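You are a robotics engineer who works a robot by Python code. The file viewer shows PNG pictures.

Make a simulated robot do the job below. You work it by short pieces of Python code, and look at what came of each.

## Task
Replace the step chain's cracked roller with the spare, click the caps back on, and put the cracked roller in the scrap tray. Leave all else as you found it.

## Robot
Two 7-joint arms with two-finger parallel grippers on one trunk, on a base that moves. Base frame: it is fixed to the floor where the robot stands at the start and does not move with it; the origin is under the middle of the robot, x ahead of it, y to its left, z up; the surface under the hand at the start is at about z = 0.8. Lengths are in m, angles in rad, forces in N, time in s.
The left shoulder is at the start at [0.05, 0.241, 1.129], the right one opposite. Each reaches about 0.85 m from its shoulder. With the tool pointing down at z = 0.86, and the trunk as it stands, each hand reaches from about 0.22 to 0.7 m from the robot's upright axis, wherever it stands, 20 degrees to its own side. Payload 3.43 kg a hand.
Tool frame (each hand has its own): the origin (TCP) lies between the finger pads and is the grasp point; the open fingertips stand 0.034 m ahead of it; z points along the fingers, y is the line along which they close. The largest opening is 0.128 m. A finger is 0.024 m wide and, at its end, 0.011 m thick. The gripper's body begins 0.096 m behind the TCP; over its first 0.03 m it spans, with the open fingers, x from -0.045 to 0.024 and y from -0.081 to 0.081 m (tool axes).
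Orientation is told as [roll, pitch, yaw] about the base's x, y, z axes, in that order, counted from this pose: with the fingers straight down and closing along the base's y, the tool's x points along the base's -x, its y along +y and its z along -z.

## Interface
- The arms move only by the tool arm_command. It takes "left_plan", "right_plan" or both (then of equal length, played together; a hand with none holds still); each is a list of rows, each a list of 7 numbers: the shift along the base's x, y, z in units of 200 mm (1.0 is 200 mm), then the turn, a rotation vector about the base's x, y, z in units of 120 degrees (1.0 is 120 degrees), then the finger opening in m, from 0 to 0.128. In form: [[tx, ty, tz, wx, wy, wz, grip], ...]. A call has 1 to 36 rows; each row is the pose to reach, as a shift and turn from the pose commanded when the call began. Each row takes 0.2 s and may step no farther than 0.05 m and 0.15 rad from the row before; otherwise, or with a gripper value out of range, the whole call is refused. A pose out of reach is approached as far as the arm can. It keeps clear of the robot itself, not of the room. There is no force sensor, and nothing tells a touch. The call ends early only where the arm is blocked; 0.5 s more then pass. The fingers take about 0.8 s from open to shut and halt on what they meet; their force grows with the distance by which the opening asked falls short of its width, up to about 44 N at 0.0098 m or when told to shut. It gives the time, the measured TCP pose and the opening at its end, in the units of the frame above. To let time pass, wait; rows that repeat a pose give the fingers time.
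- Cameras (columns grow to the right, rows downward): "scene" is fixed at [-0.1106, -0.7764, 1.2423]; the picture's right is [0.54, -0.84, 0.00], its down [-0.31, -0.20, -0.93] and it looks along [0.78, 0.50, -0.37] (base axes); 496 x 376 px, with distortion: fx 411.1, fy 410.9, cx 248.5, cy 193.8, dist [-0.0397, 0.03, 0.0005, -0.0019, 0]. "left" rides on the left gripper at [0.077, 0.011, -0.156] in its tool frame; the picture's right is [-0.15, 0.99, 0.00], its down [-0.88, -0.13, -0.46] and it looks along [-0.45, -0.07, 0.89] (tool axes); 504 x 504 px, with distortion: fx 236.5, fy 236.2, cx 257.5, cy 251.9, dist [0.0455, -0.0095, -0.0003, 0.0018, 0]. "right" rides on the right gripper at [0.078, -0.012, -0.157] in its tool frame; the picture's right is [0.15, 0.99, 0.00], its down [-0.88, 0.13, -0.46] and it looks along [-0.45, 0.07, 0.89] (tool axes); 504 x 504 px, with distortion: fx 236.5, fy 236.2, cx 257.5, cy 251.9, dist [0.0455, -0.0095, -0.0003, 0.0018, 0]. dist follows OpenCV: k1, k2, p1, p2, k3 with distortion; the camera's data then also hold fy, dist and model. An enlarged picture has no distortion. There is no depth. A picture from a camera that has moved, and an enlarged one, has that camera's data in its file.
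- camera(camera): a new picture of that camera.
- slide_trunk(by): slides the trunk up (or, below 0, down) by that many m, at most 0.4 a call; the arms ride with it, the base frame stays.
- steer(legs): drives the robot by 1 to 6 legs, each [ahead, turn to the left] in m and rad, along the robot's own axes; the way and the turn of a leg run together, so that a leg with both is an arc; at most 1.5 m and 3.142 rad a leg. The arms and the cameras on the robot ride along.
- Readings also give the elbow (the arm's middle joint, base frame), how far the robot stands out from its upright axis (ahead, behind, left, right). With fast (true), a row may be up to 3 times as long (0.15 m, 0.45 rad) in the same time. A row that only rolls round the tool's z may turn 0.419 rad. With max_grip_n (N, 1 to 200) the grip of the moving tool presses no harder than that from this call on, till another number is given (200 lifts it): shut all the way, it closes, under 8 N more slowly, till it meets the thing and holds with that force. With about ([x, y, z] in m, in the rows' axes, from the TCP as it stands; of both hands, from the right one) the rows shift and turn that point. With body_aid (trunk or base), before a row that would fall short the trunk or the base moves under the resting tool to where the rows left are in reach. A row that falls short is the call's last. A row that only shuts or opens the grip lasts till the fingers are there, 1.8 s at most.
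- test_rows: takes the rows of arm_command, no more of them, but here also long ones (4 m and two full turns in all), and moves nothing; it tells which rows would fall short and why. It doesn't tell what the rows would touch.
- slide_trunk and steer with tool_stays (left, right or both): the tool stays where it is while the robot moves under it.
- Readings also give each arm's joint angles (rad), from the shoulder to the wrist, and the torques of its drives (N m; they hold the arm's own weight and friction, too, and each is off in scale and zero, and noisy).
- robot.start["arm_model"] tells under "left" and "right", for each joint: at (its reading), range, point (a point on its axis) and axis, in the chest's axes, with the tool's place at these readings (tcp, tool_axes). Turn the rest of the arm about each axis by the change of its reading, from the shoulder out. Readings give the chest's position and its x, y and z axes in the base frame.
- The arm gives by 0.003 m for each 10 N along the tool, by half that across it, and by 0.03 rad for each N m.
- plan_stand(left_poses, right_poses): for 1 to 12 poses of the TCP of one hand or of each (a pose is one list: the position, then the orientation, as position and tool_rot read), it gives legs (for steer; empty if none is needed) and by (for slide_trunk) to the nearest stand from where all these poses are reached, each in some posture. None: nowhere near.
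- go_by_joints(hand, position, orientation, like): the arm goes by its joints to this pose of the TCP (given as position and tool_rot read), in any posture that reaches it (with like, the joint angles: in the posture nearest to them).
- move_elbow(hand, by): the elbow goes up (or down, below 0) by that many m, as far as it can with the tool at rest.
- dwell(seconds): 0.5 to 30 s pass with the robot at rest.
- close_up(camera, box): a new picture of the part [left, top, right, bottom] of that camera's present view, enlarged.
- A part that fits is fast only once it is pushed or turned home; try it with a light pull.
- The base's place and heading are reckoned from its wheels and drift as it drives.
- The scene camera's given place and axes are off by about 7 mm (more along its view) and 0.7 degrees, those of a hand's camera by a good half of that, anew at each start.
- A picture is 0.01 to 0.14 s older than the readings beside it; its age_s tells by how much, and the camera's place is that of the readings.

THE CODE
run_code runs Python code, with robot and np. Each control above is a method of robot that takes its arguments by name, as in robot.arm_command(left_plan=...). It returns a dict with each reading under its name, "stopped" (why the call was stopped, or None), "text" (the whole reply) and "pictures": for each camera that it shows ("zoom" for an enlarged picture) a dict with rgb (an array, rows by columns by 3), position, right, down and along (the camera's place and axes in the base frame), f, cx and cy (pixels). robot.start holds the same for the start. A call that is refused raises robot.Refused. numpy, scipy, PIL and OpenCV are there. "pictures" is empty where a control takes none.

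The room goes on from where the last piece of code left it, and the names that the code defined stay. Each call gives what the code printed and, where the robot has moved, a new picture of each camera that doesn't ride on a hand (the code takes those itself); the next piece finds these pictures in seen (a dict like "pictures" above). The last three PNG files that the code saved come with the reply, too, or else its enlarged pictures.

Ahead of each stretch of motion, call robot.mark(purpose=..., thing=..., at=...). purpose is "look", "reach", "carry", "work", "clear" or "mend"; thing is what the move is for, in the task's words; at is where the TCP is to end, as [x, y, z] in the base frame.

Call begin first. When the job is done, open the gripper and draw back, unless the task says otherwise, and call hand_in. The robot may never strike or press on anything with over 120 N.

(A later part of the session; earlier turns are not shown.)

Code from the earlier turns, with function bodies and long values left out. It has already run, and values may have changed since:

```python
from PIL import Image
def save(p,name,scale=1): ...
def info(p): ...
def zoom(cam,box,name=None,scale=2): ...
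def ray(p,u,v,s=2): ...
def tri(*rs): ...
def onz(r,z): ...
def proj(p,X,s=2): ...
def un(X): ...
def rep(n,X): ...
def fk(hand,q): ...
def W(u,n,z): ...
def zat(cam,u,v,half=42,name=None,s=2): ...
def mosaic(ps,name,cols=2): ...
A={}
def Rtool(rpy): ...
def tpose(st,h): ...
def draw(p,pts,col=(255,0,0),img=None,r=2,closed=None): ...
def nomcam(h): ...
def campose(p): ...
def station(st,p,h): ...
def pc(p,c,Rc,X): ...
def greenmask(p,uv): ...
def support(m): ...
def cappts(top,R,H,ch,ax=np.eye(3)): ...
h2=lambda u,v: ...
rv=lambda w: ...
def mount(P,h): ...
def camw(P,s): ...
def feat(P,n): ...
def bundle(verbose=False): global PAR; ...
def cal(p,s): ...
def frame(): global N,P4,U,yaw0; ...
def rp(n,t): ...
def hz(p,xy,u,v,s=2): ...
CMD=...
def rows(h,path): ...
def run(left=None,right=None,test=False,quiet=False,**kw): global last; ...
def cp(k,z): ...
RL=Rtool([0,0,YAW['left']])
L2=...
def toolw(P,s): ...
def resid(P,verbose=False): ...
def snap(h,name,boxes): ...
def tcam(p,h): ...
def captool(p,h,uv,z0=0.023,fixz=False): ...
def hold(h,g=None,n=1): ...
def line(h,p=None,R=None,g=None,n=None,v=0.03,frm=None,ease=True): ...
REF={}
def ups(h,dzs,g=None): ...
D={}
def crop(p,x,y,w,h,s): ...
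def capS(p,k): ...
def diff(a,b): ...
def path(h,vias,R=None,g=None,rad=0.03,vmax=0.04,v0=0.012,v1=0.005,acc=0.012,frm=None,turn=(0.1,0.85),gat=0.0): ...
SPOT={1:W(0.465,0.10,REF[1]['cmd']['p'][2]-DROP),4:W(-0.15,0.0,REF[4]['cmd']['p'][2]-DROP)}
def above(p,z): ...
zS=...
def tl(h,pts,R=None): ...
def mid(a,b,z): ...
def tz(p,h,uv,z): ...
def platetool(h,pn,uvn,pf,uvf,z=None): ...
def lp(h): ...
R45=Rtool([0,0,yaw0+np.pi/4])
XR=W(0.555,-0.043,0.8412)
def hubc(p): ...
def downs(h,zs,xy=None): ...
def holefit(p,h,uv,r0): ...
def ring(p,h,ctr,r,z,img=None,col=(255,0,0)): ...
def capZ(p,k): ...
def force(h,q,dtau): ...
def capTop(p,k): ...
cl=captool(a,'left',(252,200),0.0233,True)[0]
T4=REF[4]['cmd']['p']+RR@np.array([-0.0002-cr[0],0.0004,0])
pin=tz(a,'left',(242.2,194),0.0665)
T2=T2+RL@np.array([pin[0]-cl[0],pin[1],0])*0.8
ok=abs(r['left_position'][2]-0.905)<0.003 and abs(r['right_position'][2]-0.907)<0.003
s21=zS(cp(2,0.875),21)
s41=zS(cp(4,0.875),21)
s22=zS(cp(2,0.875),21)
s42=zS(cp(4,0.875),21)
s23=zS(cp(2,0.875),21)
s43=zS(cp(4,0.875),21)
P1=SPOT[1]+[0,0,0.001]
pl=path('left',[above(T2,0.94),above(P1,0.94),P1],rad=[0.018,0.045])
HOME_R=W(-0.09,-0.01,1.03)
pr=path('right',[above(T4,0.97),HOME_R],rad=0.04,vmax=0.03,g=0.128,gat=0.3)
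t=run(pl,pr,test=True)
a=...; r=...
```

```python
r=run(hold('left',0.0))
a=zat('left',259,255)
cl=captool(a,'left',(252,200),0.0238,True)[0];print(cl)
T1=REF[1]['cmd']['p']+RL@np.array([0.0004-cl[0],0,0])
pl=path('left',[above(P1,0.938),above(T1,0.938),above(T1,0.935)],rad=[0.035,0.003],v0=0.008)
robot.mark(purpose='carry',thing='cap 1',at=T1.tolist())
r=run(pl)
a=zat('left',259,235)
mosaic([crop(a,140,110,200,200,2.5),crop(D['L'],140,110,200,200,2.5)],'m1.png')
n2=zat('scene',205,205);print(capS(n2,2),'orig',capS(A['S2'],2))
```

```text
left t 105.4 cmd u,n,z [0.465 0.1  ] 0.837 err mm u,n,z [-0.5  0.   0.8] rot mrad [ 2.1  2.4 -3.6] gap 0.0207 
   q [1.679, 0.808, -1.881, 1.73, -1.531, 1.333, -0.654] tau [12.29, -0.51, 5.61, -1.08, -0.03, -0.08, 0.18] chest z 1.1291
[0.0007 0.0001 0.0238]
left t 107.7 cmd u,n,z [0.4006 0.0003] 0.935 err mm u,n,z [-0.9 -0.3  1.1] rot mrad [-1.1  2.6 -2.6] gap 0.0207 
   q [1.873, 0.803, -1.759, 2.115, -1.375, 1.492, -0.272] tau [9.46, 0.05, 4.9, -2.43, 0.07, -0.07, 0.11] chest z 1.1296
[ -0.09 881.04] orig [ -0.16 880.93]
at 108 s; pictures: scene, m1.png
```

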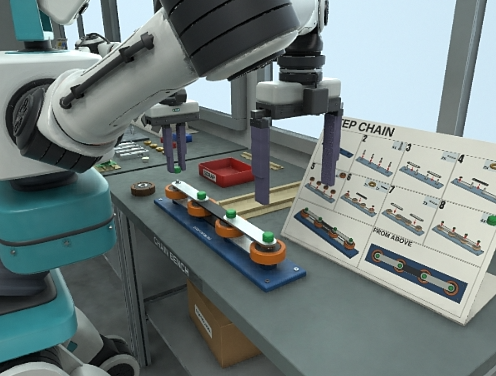

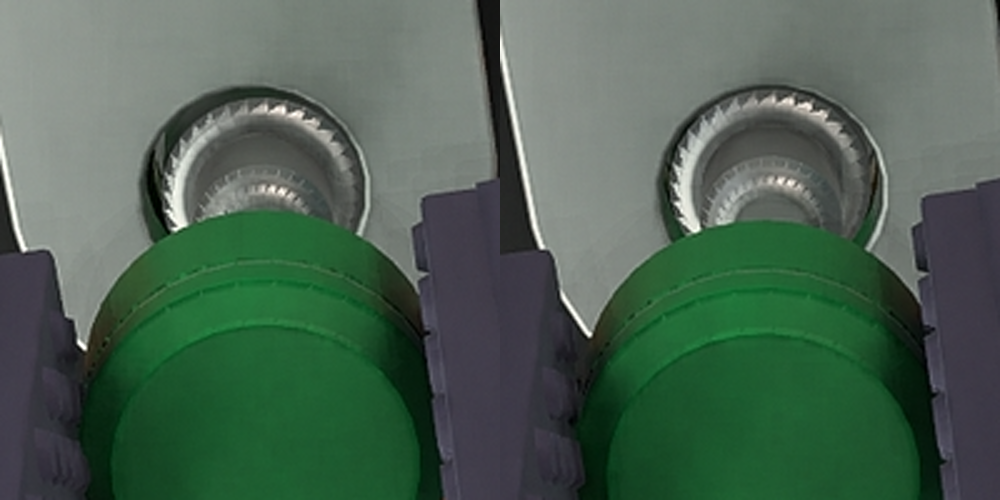

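```python
pin=tz(a,'left',(244.8,188),0.0695);print(pin)
T1=T1+RL@np.array([pin[0]-cl[0],pin[1],0])*0.8
robot.mark(purpose='carry',thing='cap 1',at=above(T1,0.9055).tolist())
r=run(downs('left',[0.926,0.918,0.913,0.909,0.9055],T1))
if abs(r['left_position'][2]-0.9055)<0.003:
    robot.mark(purpose='work',thing='cap 1',at=above(T1,0.9037).tolist())
    r=run(downs('left',[0.9025,0.8995,0.8965,0.8965,0.9005,0.9037],T1))
    s12=zS(cp(1,0.875),21);print(capTop(s12,1),'orig',capTop(REF[1]['S'],1))
    r=run(hold('left',0.0,2)+downs('left',[0.9055,0.9072],T1),max_grip_n=1.5)
    s13=zS(cp(1,0.875),21);print(capTop(s13,1))
    Image.fromarray(diff(s12,s13)).resize((992,750),Image.LANCZOS).save('d1.png')
    mosaic([s12,s13],'m1.png')
```

```text
[0.0003 0.0002 0.0695]
left t 109.0 cmd u,n,z [0.4009 0.0001] 0.9055 err mm u,n,z [0.  0.5 1.9] rot mrad [-2.9  3.4 -2.6] gap 0.0207 
   q [1.829, 0.803, -1.813, 2.126, -1.443, 1.429, -0.267] tau [9.34, -0.34, 4.43, -2.63, -0.39, 0.35, 0.19] chest z 1.128
left t 110.4 cmd u,n,z [0.4009 0.0001] 0.9037 err mm u,n,z [-0.5  0.2  2.4] rot mrad [-2.   3.  -2.6] gap 0.0207 
   q [1.824, 0.805, -1.81, 2.128, -1.449, 1.428, -0.265] tau [8.82, 0.01, 3.11, -1.21, -0.29, 0.58, 0.21] chest z 1.1277
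(array([  0.37, 880.73]), array([ 0.2, -2.3,  0.7,  0.7, -0.7])) orig (array([  0.23, 881.21]), array([ 0.7, -0.9,  0.2, -0.3,  0.4]))
left t 111.4 cmd u,n,z [0.4009 0.0001] 0.9072 err mm u,n,z [-0.3  0.3 -1. ] rot mrad [ 4.9  1.2 -1.6] gap 0.0212 
   q [1.826, 0.799, -1.81, 2.126, -1.447, 1.435, -0.262] tau [11.57, -0.82, 6.04, -1.55, 0.04, 0.36, 0.16] chest z 1.1278
(array([  0.67, 880.68]), array([ 0. , -2.4,  1.5,  0.8, -1.4]))
at 111 s; pictures: scene, d1.png, m1.png
```

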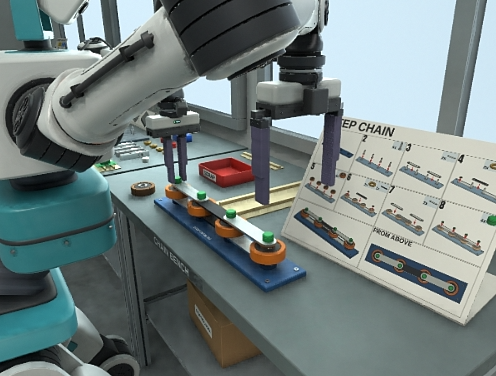

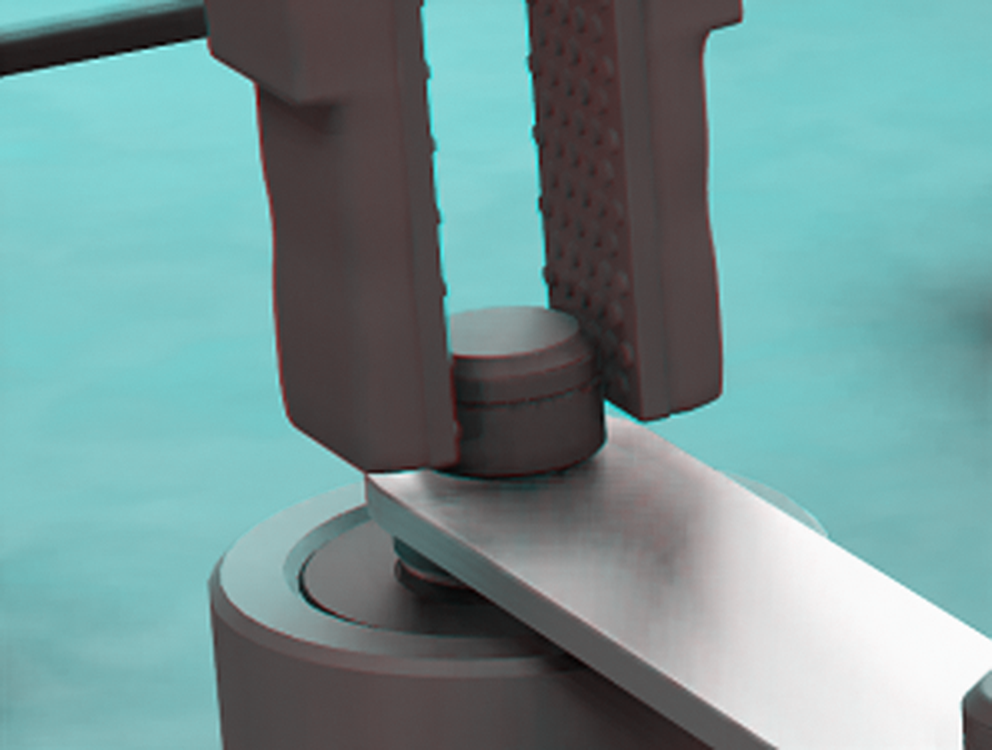

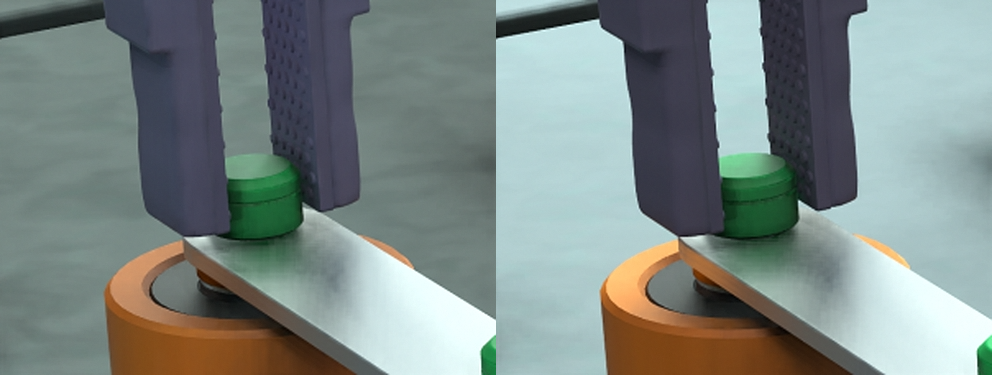

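```python
robot.mark(purpose='clear',thing='cap 1',at=CMD['left']['p'].tolist())
r=run(hold('left',0.045),max_grip_n=200)
pl=path('left',[above(T1,0.94),above(XR,0.94),XR],R=R45,g=0.09,gat=0.12,rad=[0.018,0.045],turn=(0.12,0.75))
t=run(pl,test=True)
if 'every row is in reach' in t['text']:
    robot.mark(purpose='reach',thing='cracked roller',at=XR.tolist())
    r=run(pl)
    a=zat('left',259,255)
    n1=zat('scene',182,190);n2=zat('scene',205,205);n3=zat('scene',232,222);n4=zat('scene',270,255)
    for k,p in((1,n1),(2,n2),(3,n3),(4,n4)): print(k,capS(p,k),'orig',capS(A['S%d'%k],k))
    mosaic([a,n1],'m1.png')
    tr=zoom('scene',[188,145,271,208],'tray.png');trc=cal(tr,'S');lt=cal(A['Ltray'],'L1');l2=cal(L2,'L2')
```

```text
left t 112.0 cmd u,n,z [0.4009 0.0001] 0.9072 err mm u,n,z [-1.3  0.9  1. ] rot mrad [ 4.1 -0.6 -1.6] gap 0.0454 
   q [1.829, 0.798, -1.808, 2.126, -1.443, 1.438, -0.262] tau [10.18, -1.68, 4.8, -2.29, -0.03, -0.1, 0.16] chest z 1.128
11 rows: every row is in reach
left t 114.7 cmd u,n,z [ 0.555 -0.043] 0.8412 err mm u,n,z [ 1.8 -1.   0.9] rot mrad [-0.7 -3.5 -1.3] gap 0.0904 
   q [1.662, 1.382, -1.871, 2.272, -1.698, 1.398, -1.443] tau [5.89, -0.07, 4.48, -0.48, -0.01, -0.08, 0.22] chest z 1.1322
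1 [ -0.27 880.98] orig [ -0.41 880.85]
2 [ -0.   881.14] orig [ -0.16 880.93]
3 [  0.21 880.9 ] orig [ -0.11 880.85]
4 [ -0.28 880.77] orig [ -0.1  880.89]
at 115 s; pictures: scene, m1.png, tray.png
```

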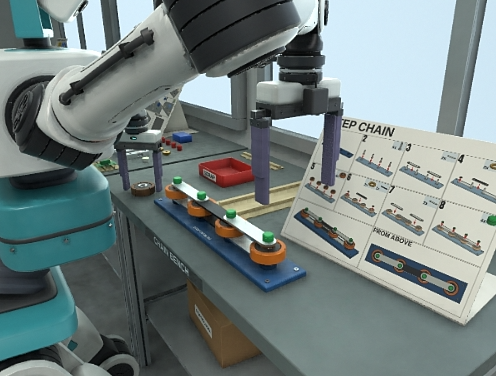

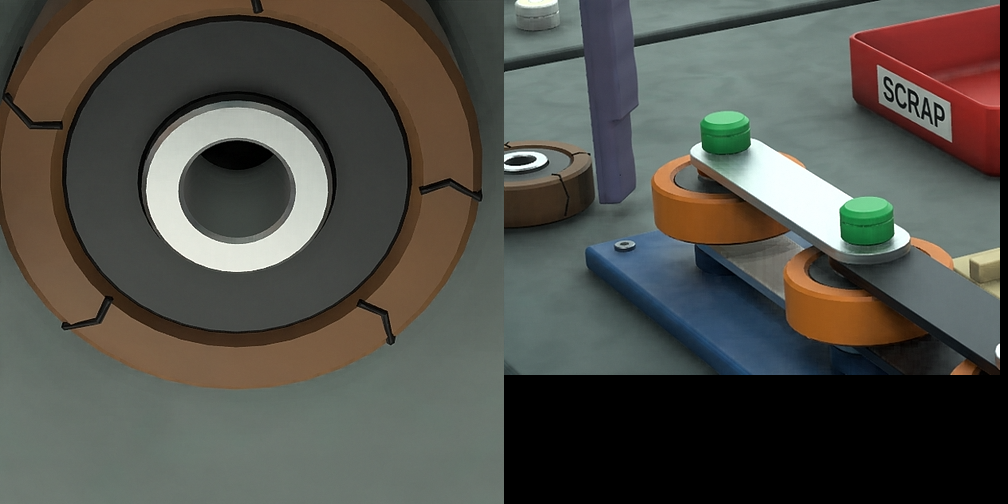

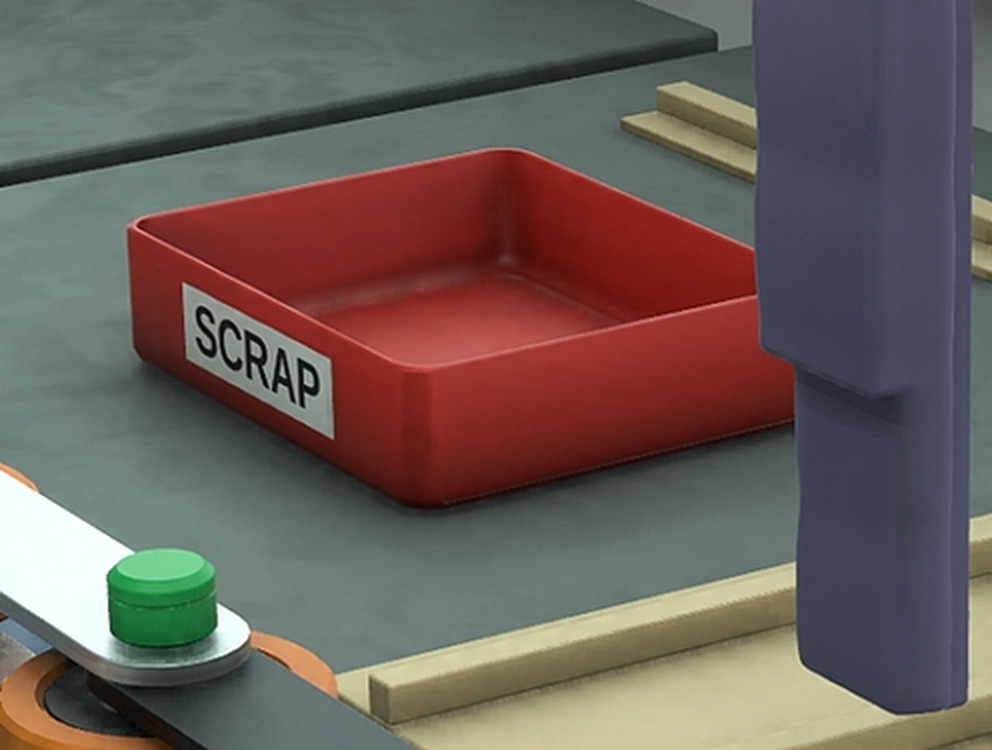

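```python
X=tri(ray(trc,132,222),ray(lt,936,254));rp('rim u+ n-',X);zr=X[0][2]
cs=[X[0],onz(ray(trc,418,368),zr),onz(ray(trc,505,148),zr),onz(ray(lt,158,830),zr)]
for c in cs: rep('rim',c)
TC=np.mean(cs,0);TC[2]=0.8442;rep('centre',TC)
r=run(hold('left',0.0))
TC=TC-R45@np.array([0.0015,0,0])
pl=path('left',[above(XR,0.925),above(TC,0.925),TC],rad=[0.05,0.03],v0=0.008,v1=0.003)
for q in pl: print(un(q['p']),round(q['p'][2],3))
t=run(pl,test=True)
if 'every row is in reach' in t['text'] and 0.066<r['left_finger_gap']<0.072 and abs(un(TC)[0]-0.522)<0.01 and abs(un(TC)[1]-0.228)<0.01:
    robot.mark(purpose='carry',thing='cracked roller',at=TC.tolist())
    r=run(pl)
    a=zat('left',259,250,110);tr2=zoom('scene',[188,145,271,208])
    mosaic([a,tr2],'m1.png')
```

```text
rim u+ n- [0.8938 0.0766 0.8393] [0.2, 0.2] u,n [0.6012 0.1698]
rim [0.8938 0.0766 0.8393] u,n [0.6012 0.1698]
rim [ 0.834  -0.0645  0.8393] u,n [0.448 0.169]
rim [1.0058 0.0299 0.8393] u,n [0.6013 0.2911]
rim [ 0.9459 -0.113   0.8393] u,n [0.4464 0.291 ]
centre [ 0.9199 -0.0178  0.8442] u,n [0.5242 0.2302]
left t 116.0 cmd u,n,z [ 0.555 -0.043] 0.8412 err mm u,n,z [0.5 0.7 0.4] rot mrad [-1.8 -6.1 -1.3] gap 0.0692 
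   q [1.66, 1.381, -1.871, 2.271, -1.698, 1.396, -1.442] tau [5.62, -0.52, 4.45, -0.4, 0.02, -0.1, 0.22] chest z 1.1322
[ 0.555 -0.043] 0.855
[ 0.555  -0.0428] 0.88
[ 0.5536 -0.0303] 0.913
[0.5497 0.0057] 0.925
[0.5455 0.0446] 0.925
[0.5413 0.0835] 0.925
[0.5371 0.1225] 0.925
[0.5329 0.1614] 0.925
[0.5287 0.2001] 0.925
[0.5256 0.2284] 0.911
[0.5253 0.2313] 0.884
[0.5253 0.2313] 0.864
[0.5253 0.2313] 0.851
[0.5253 0.2313] 0.844
14 rows: every row is in reach
left t 119.3 cmd u,n,z [0.5253 0.2313] 0.8442 err mm u,n,z [-0.2  0.9  1.5] rot mrad [-1.8 -6.1 -1.3] gap 0.0692 
   q [1.592, 0.578, -1.787, 0.988, -1.443, 1.405, -1.944] tau [14.17, -0.79, 4.21, -2.15, -0.11, -0.1, 0.18] chest z 1.127
at 119 s; pictures: scene, m1.png
```

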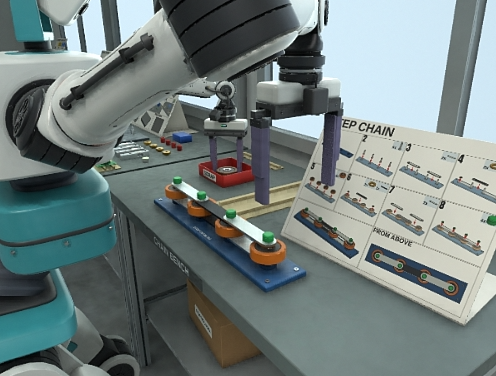

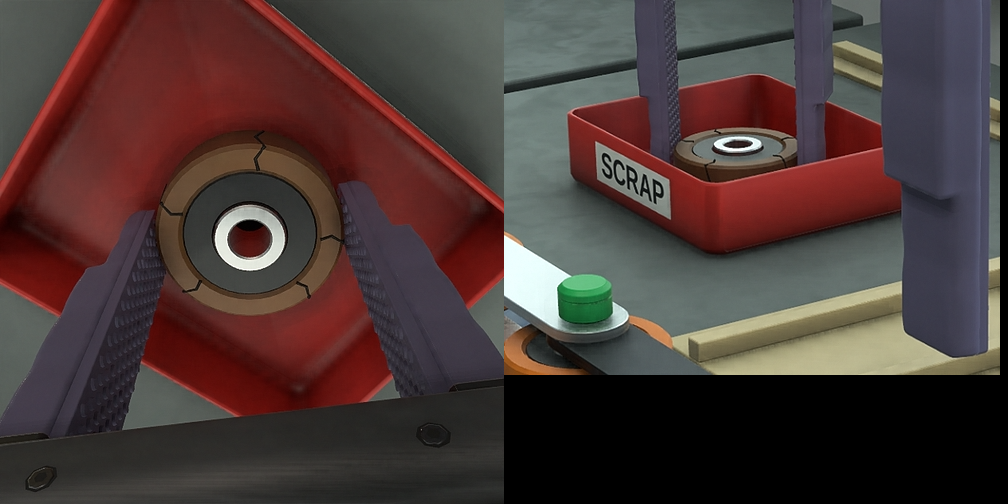

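```python
HOME_L=W(0.46,0.08,1.03)
robot.mark(purpose='clear',thing='cracked roller',at=HOME_L.tolist())
r=run(hold('left',0.083))
pl=path('left',[above(TC,0.96),HOME_L],rad=0.05,g=0.128,gat=0.35,v0=0.01)
t=run(pl,test=True)
if 'every row is in reach' in t['text']: r=run(pl)
Lf=robot.camera(camera='left')['pictures']['left']; save(Lf,'left1.png',2)
ns=[zat('scene',182,190),zat('scene',205,205),zat('scene',232,222),zat('scene',270,255)]
for k,p in enumerate(ns,1): print(k,capS(p,k),'orig',capS(A['S%d'%k],k))
Zf=zoom('scene',[145,140,315,295],'final.png')
mosaic([diff(A['S%d'%k],p) for k,p in enumerate(ns,1)],'d1.png')
```

```text
left t 119.8 cmd u,n,z [0.5253 0.2313] 0.8442 err mm u,n,z [1.1 0.2 0.2] rot mrad [-0.7 -3.5 -1.3] gap 0.0832 
   q [1.59, 0.578, -1.789, 0.986, -1.443, 1.405, -1.944] tau [15.23, -0.77, 4.5, -1.78, -0.05, -0.12, 0.26] chest z 1.1269
11 rows: every row is in reach
left t 122.5 cmd u,n,z [0.46 0.08] 1.03 err mm u,n,z [1.  0.5 0. ] rot mrad [-2.6  1.1  0.7] gap 0.1276 
   q [1.991, 0.822, -1.691, 1.735, -1.257, 1.709, -1.424] tau [10.37, -2.52, 5.29, -3.02, 0.1, -0.05, 0.16] chest z 1.1282
1 [ -0.27 880.98] orig [ -0.41 880.85]
2 [ -0.11 881.03] orig [ -0.16 880.93]
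3 [  0.18 880.89] orig [ -0.11 880.85]
4 [ -0.31 880.73] orig [ -0.1  880.89]
at 122 s; pictures: scene, left1.png, final.png, d1.png
```

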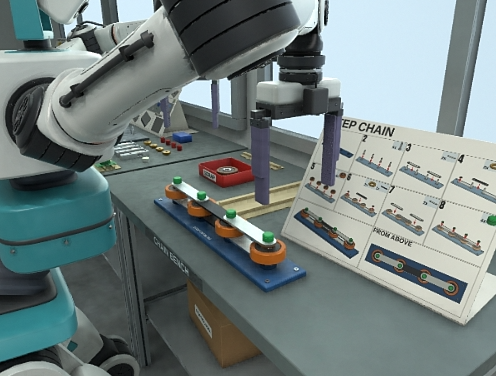

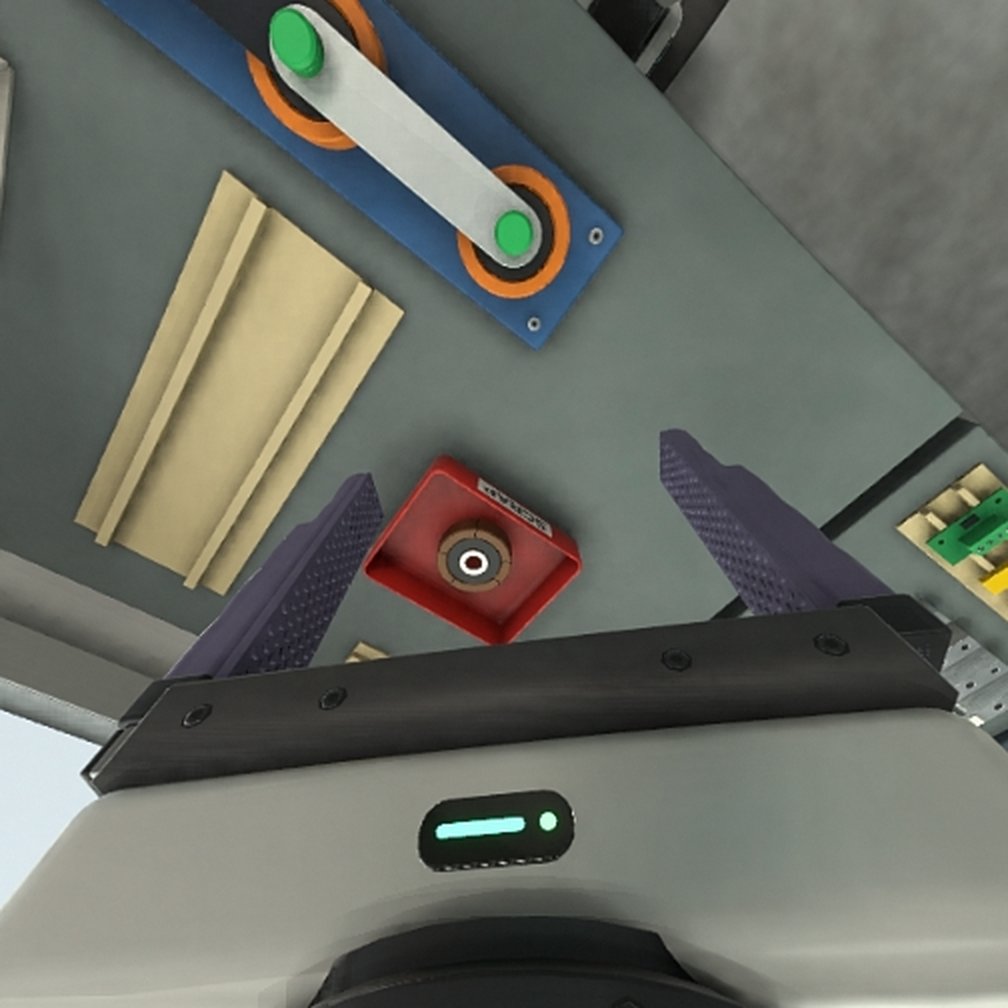

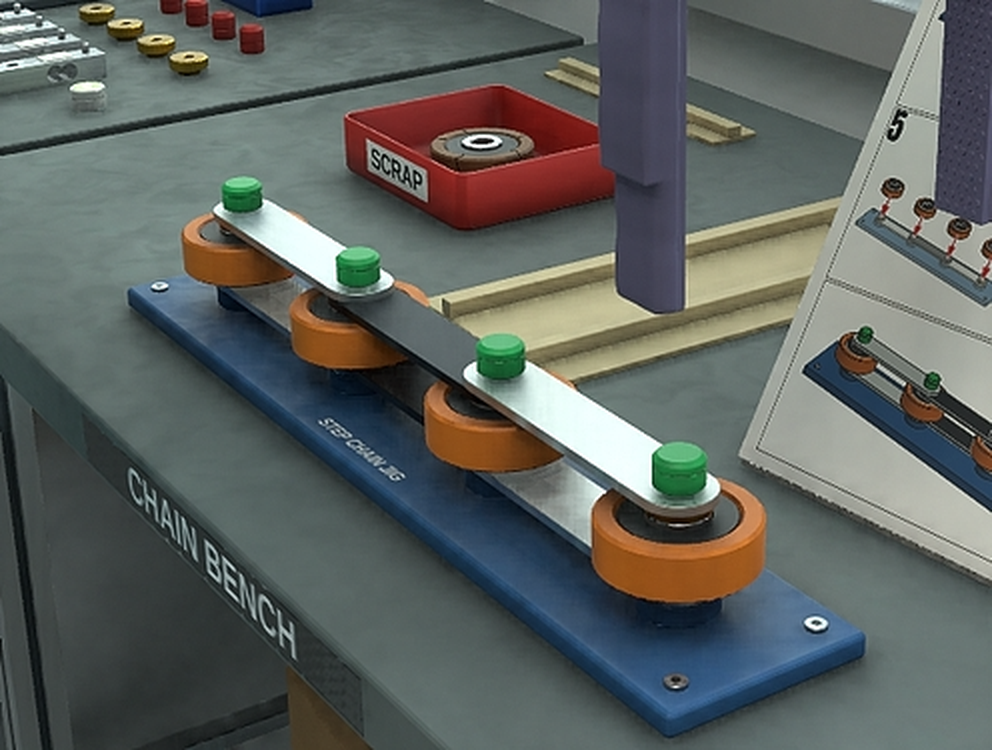

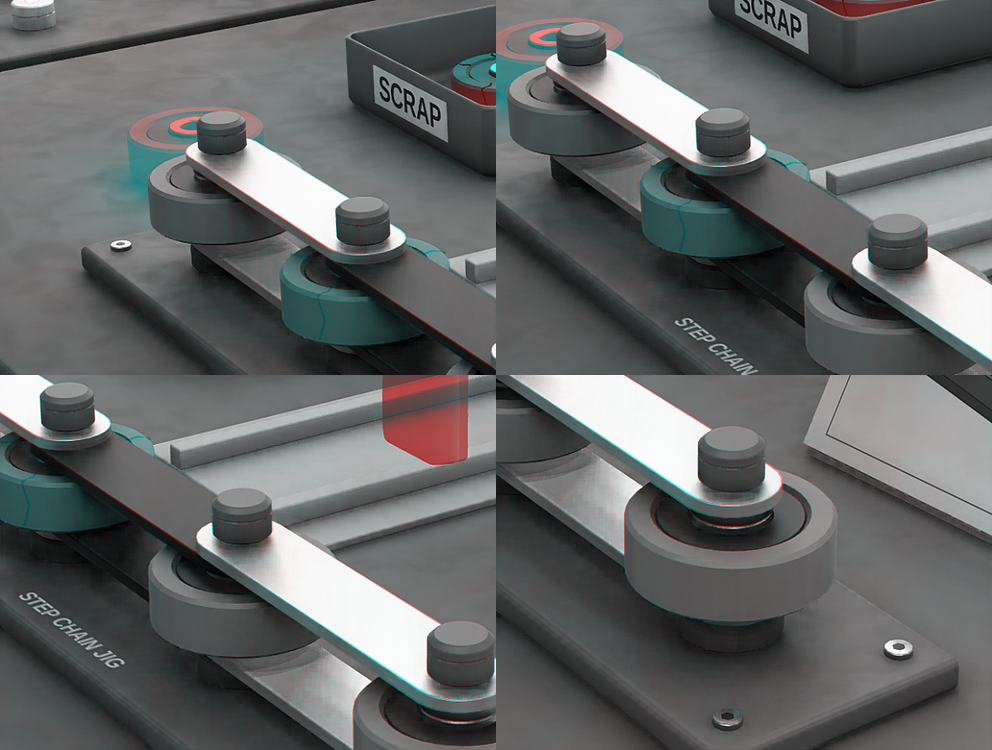

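Request:
hand_in()

```text
Handed in.
```

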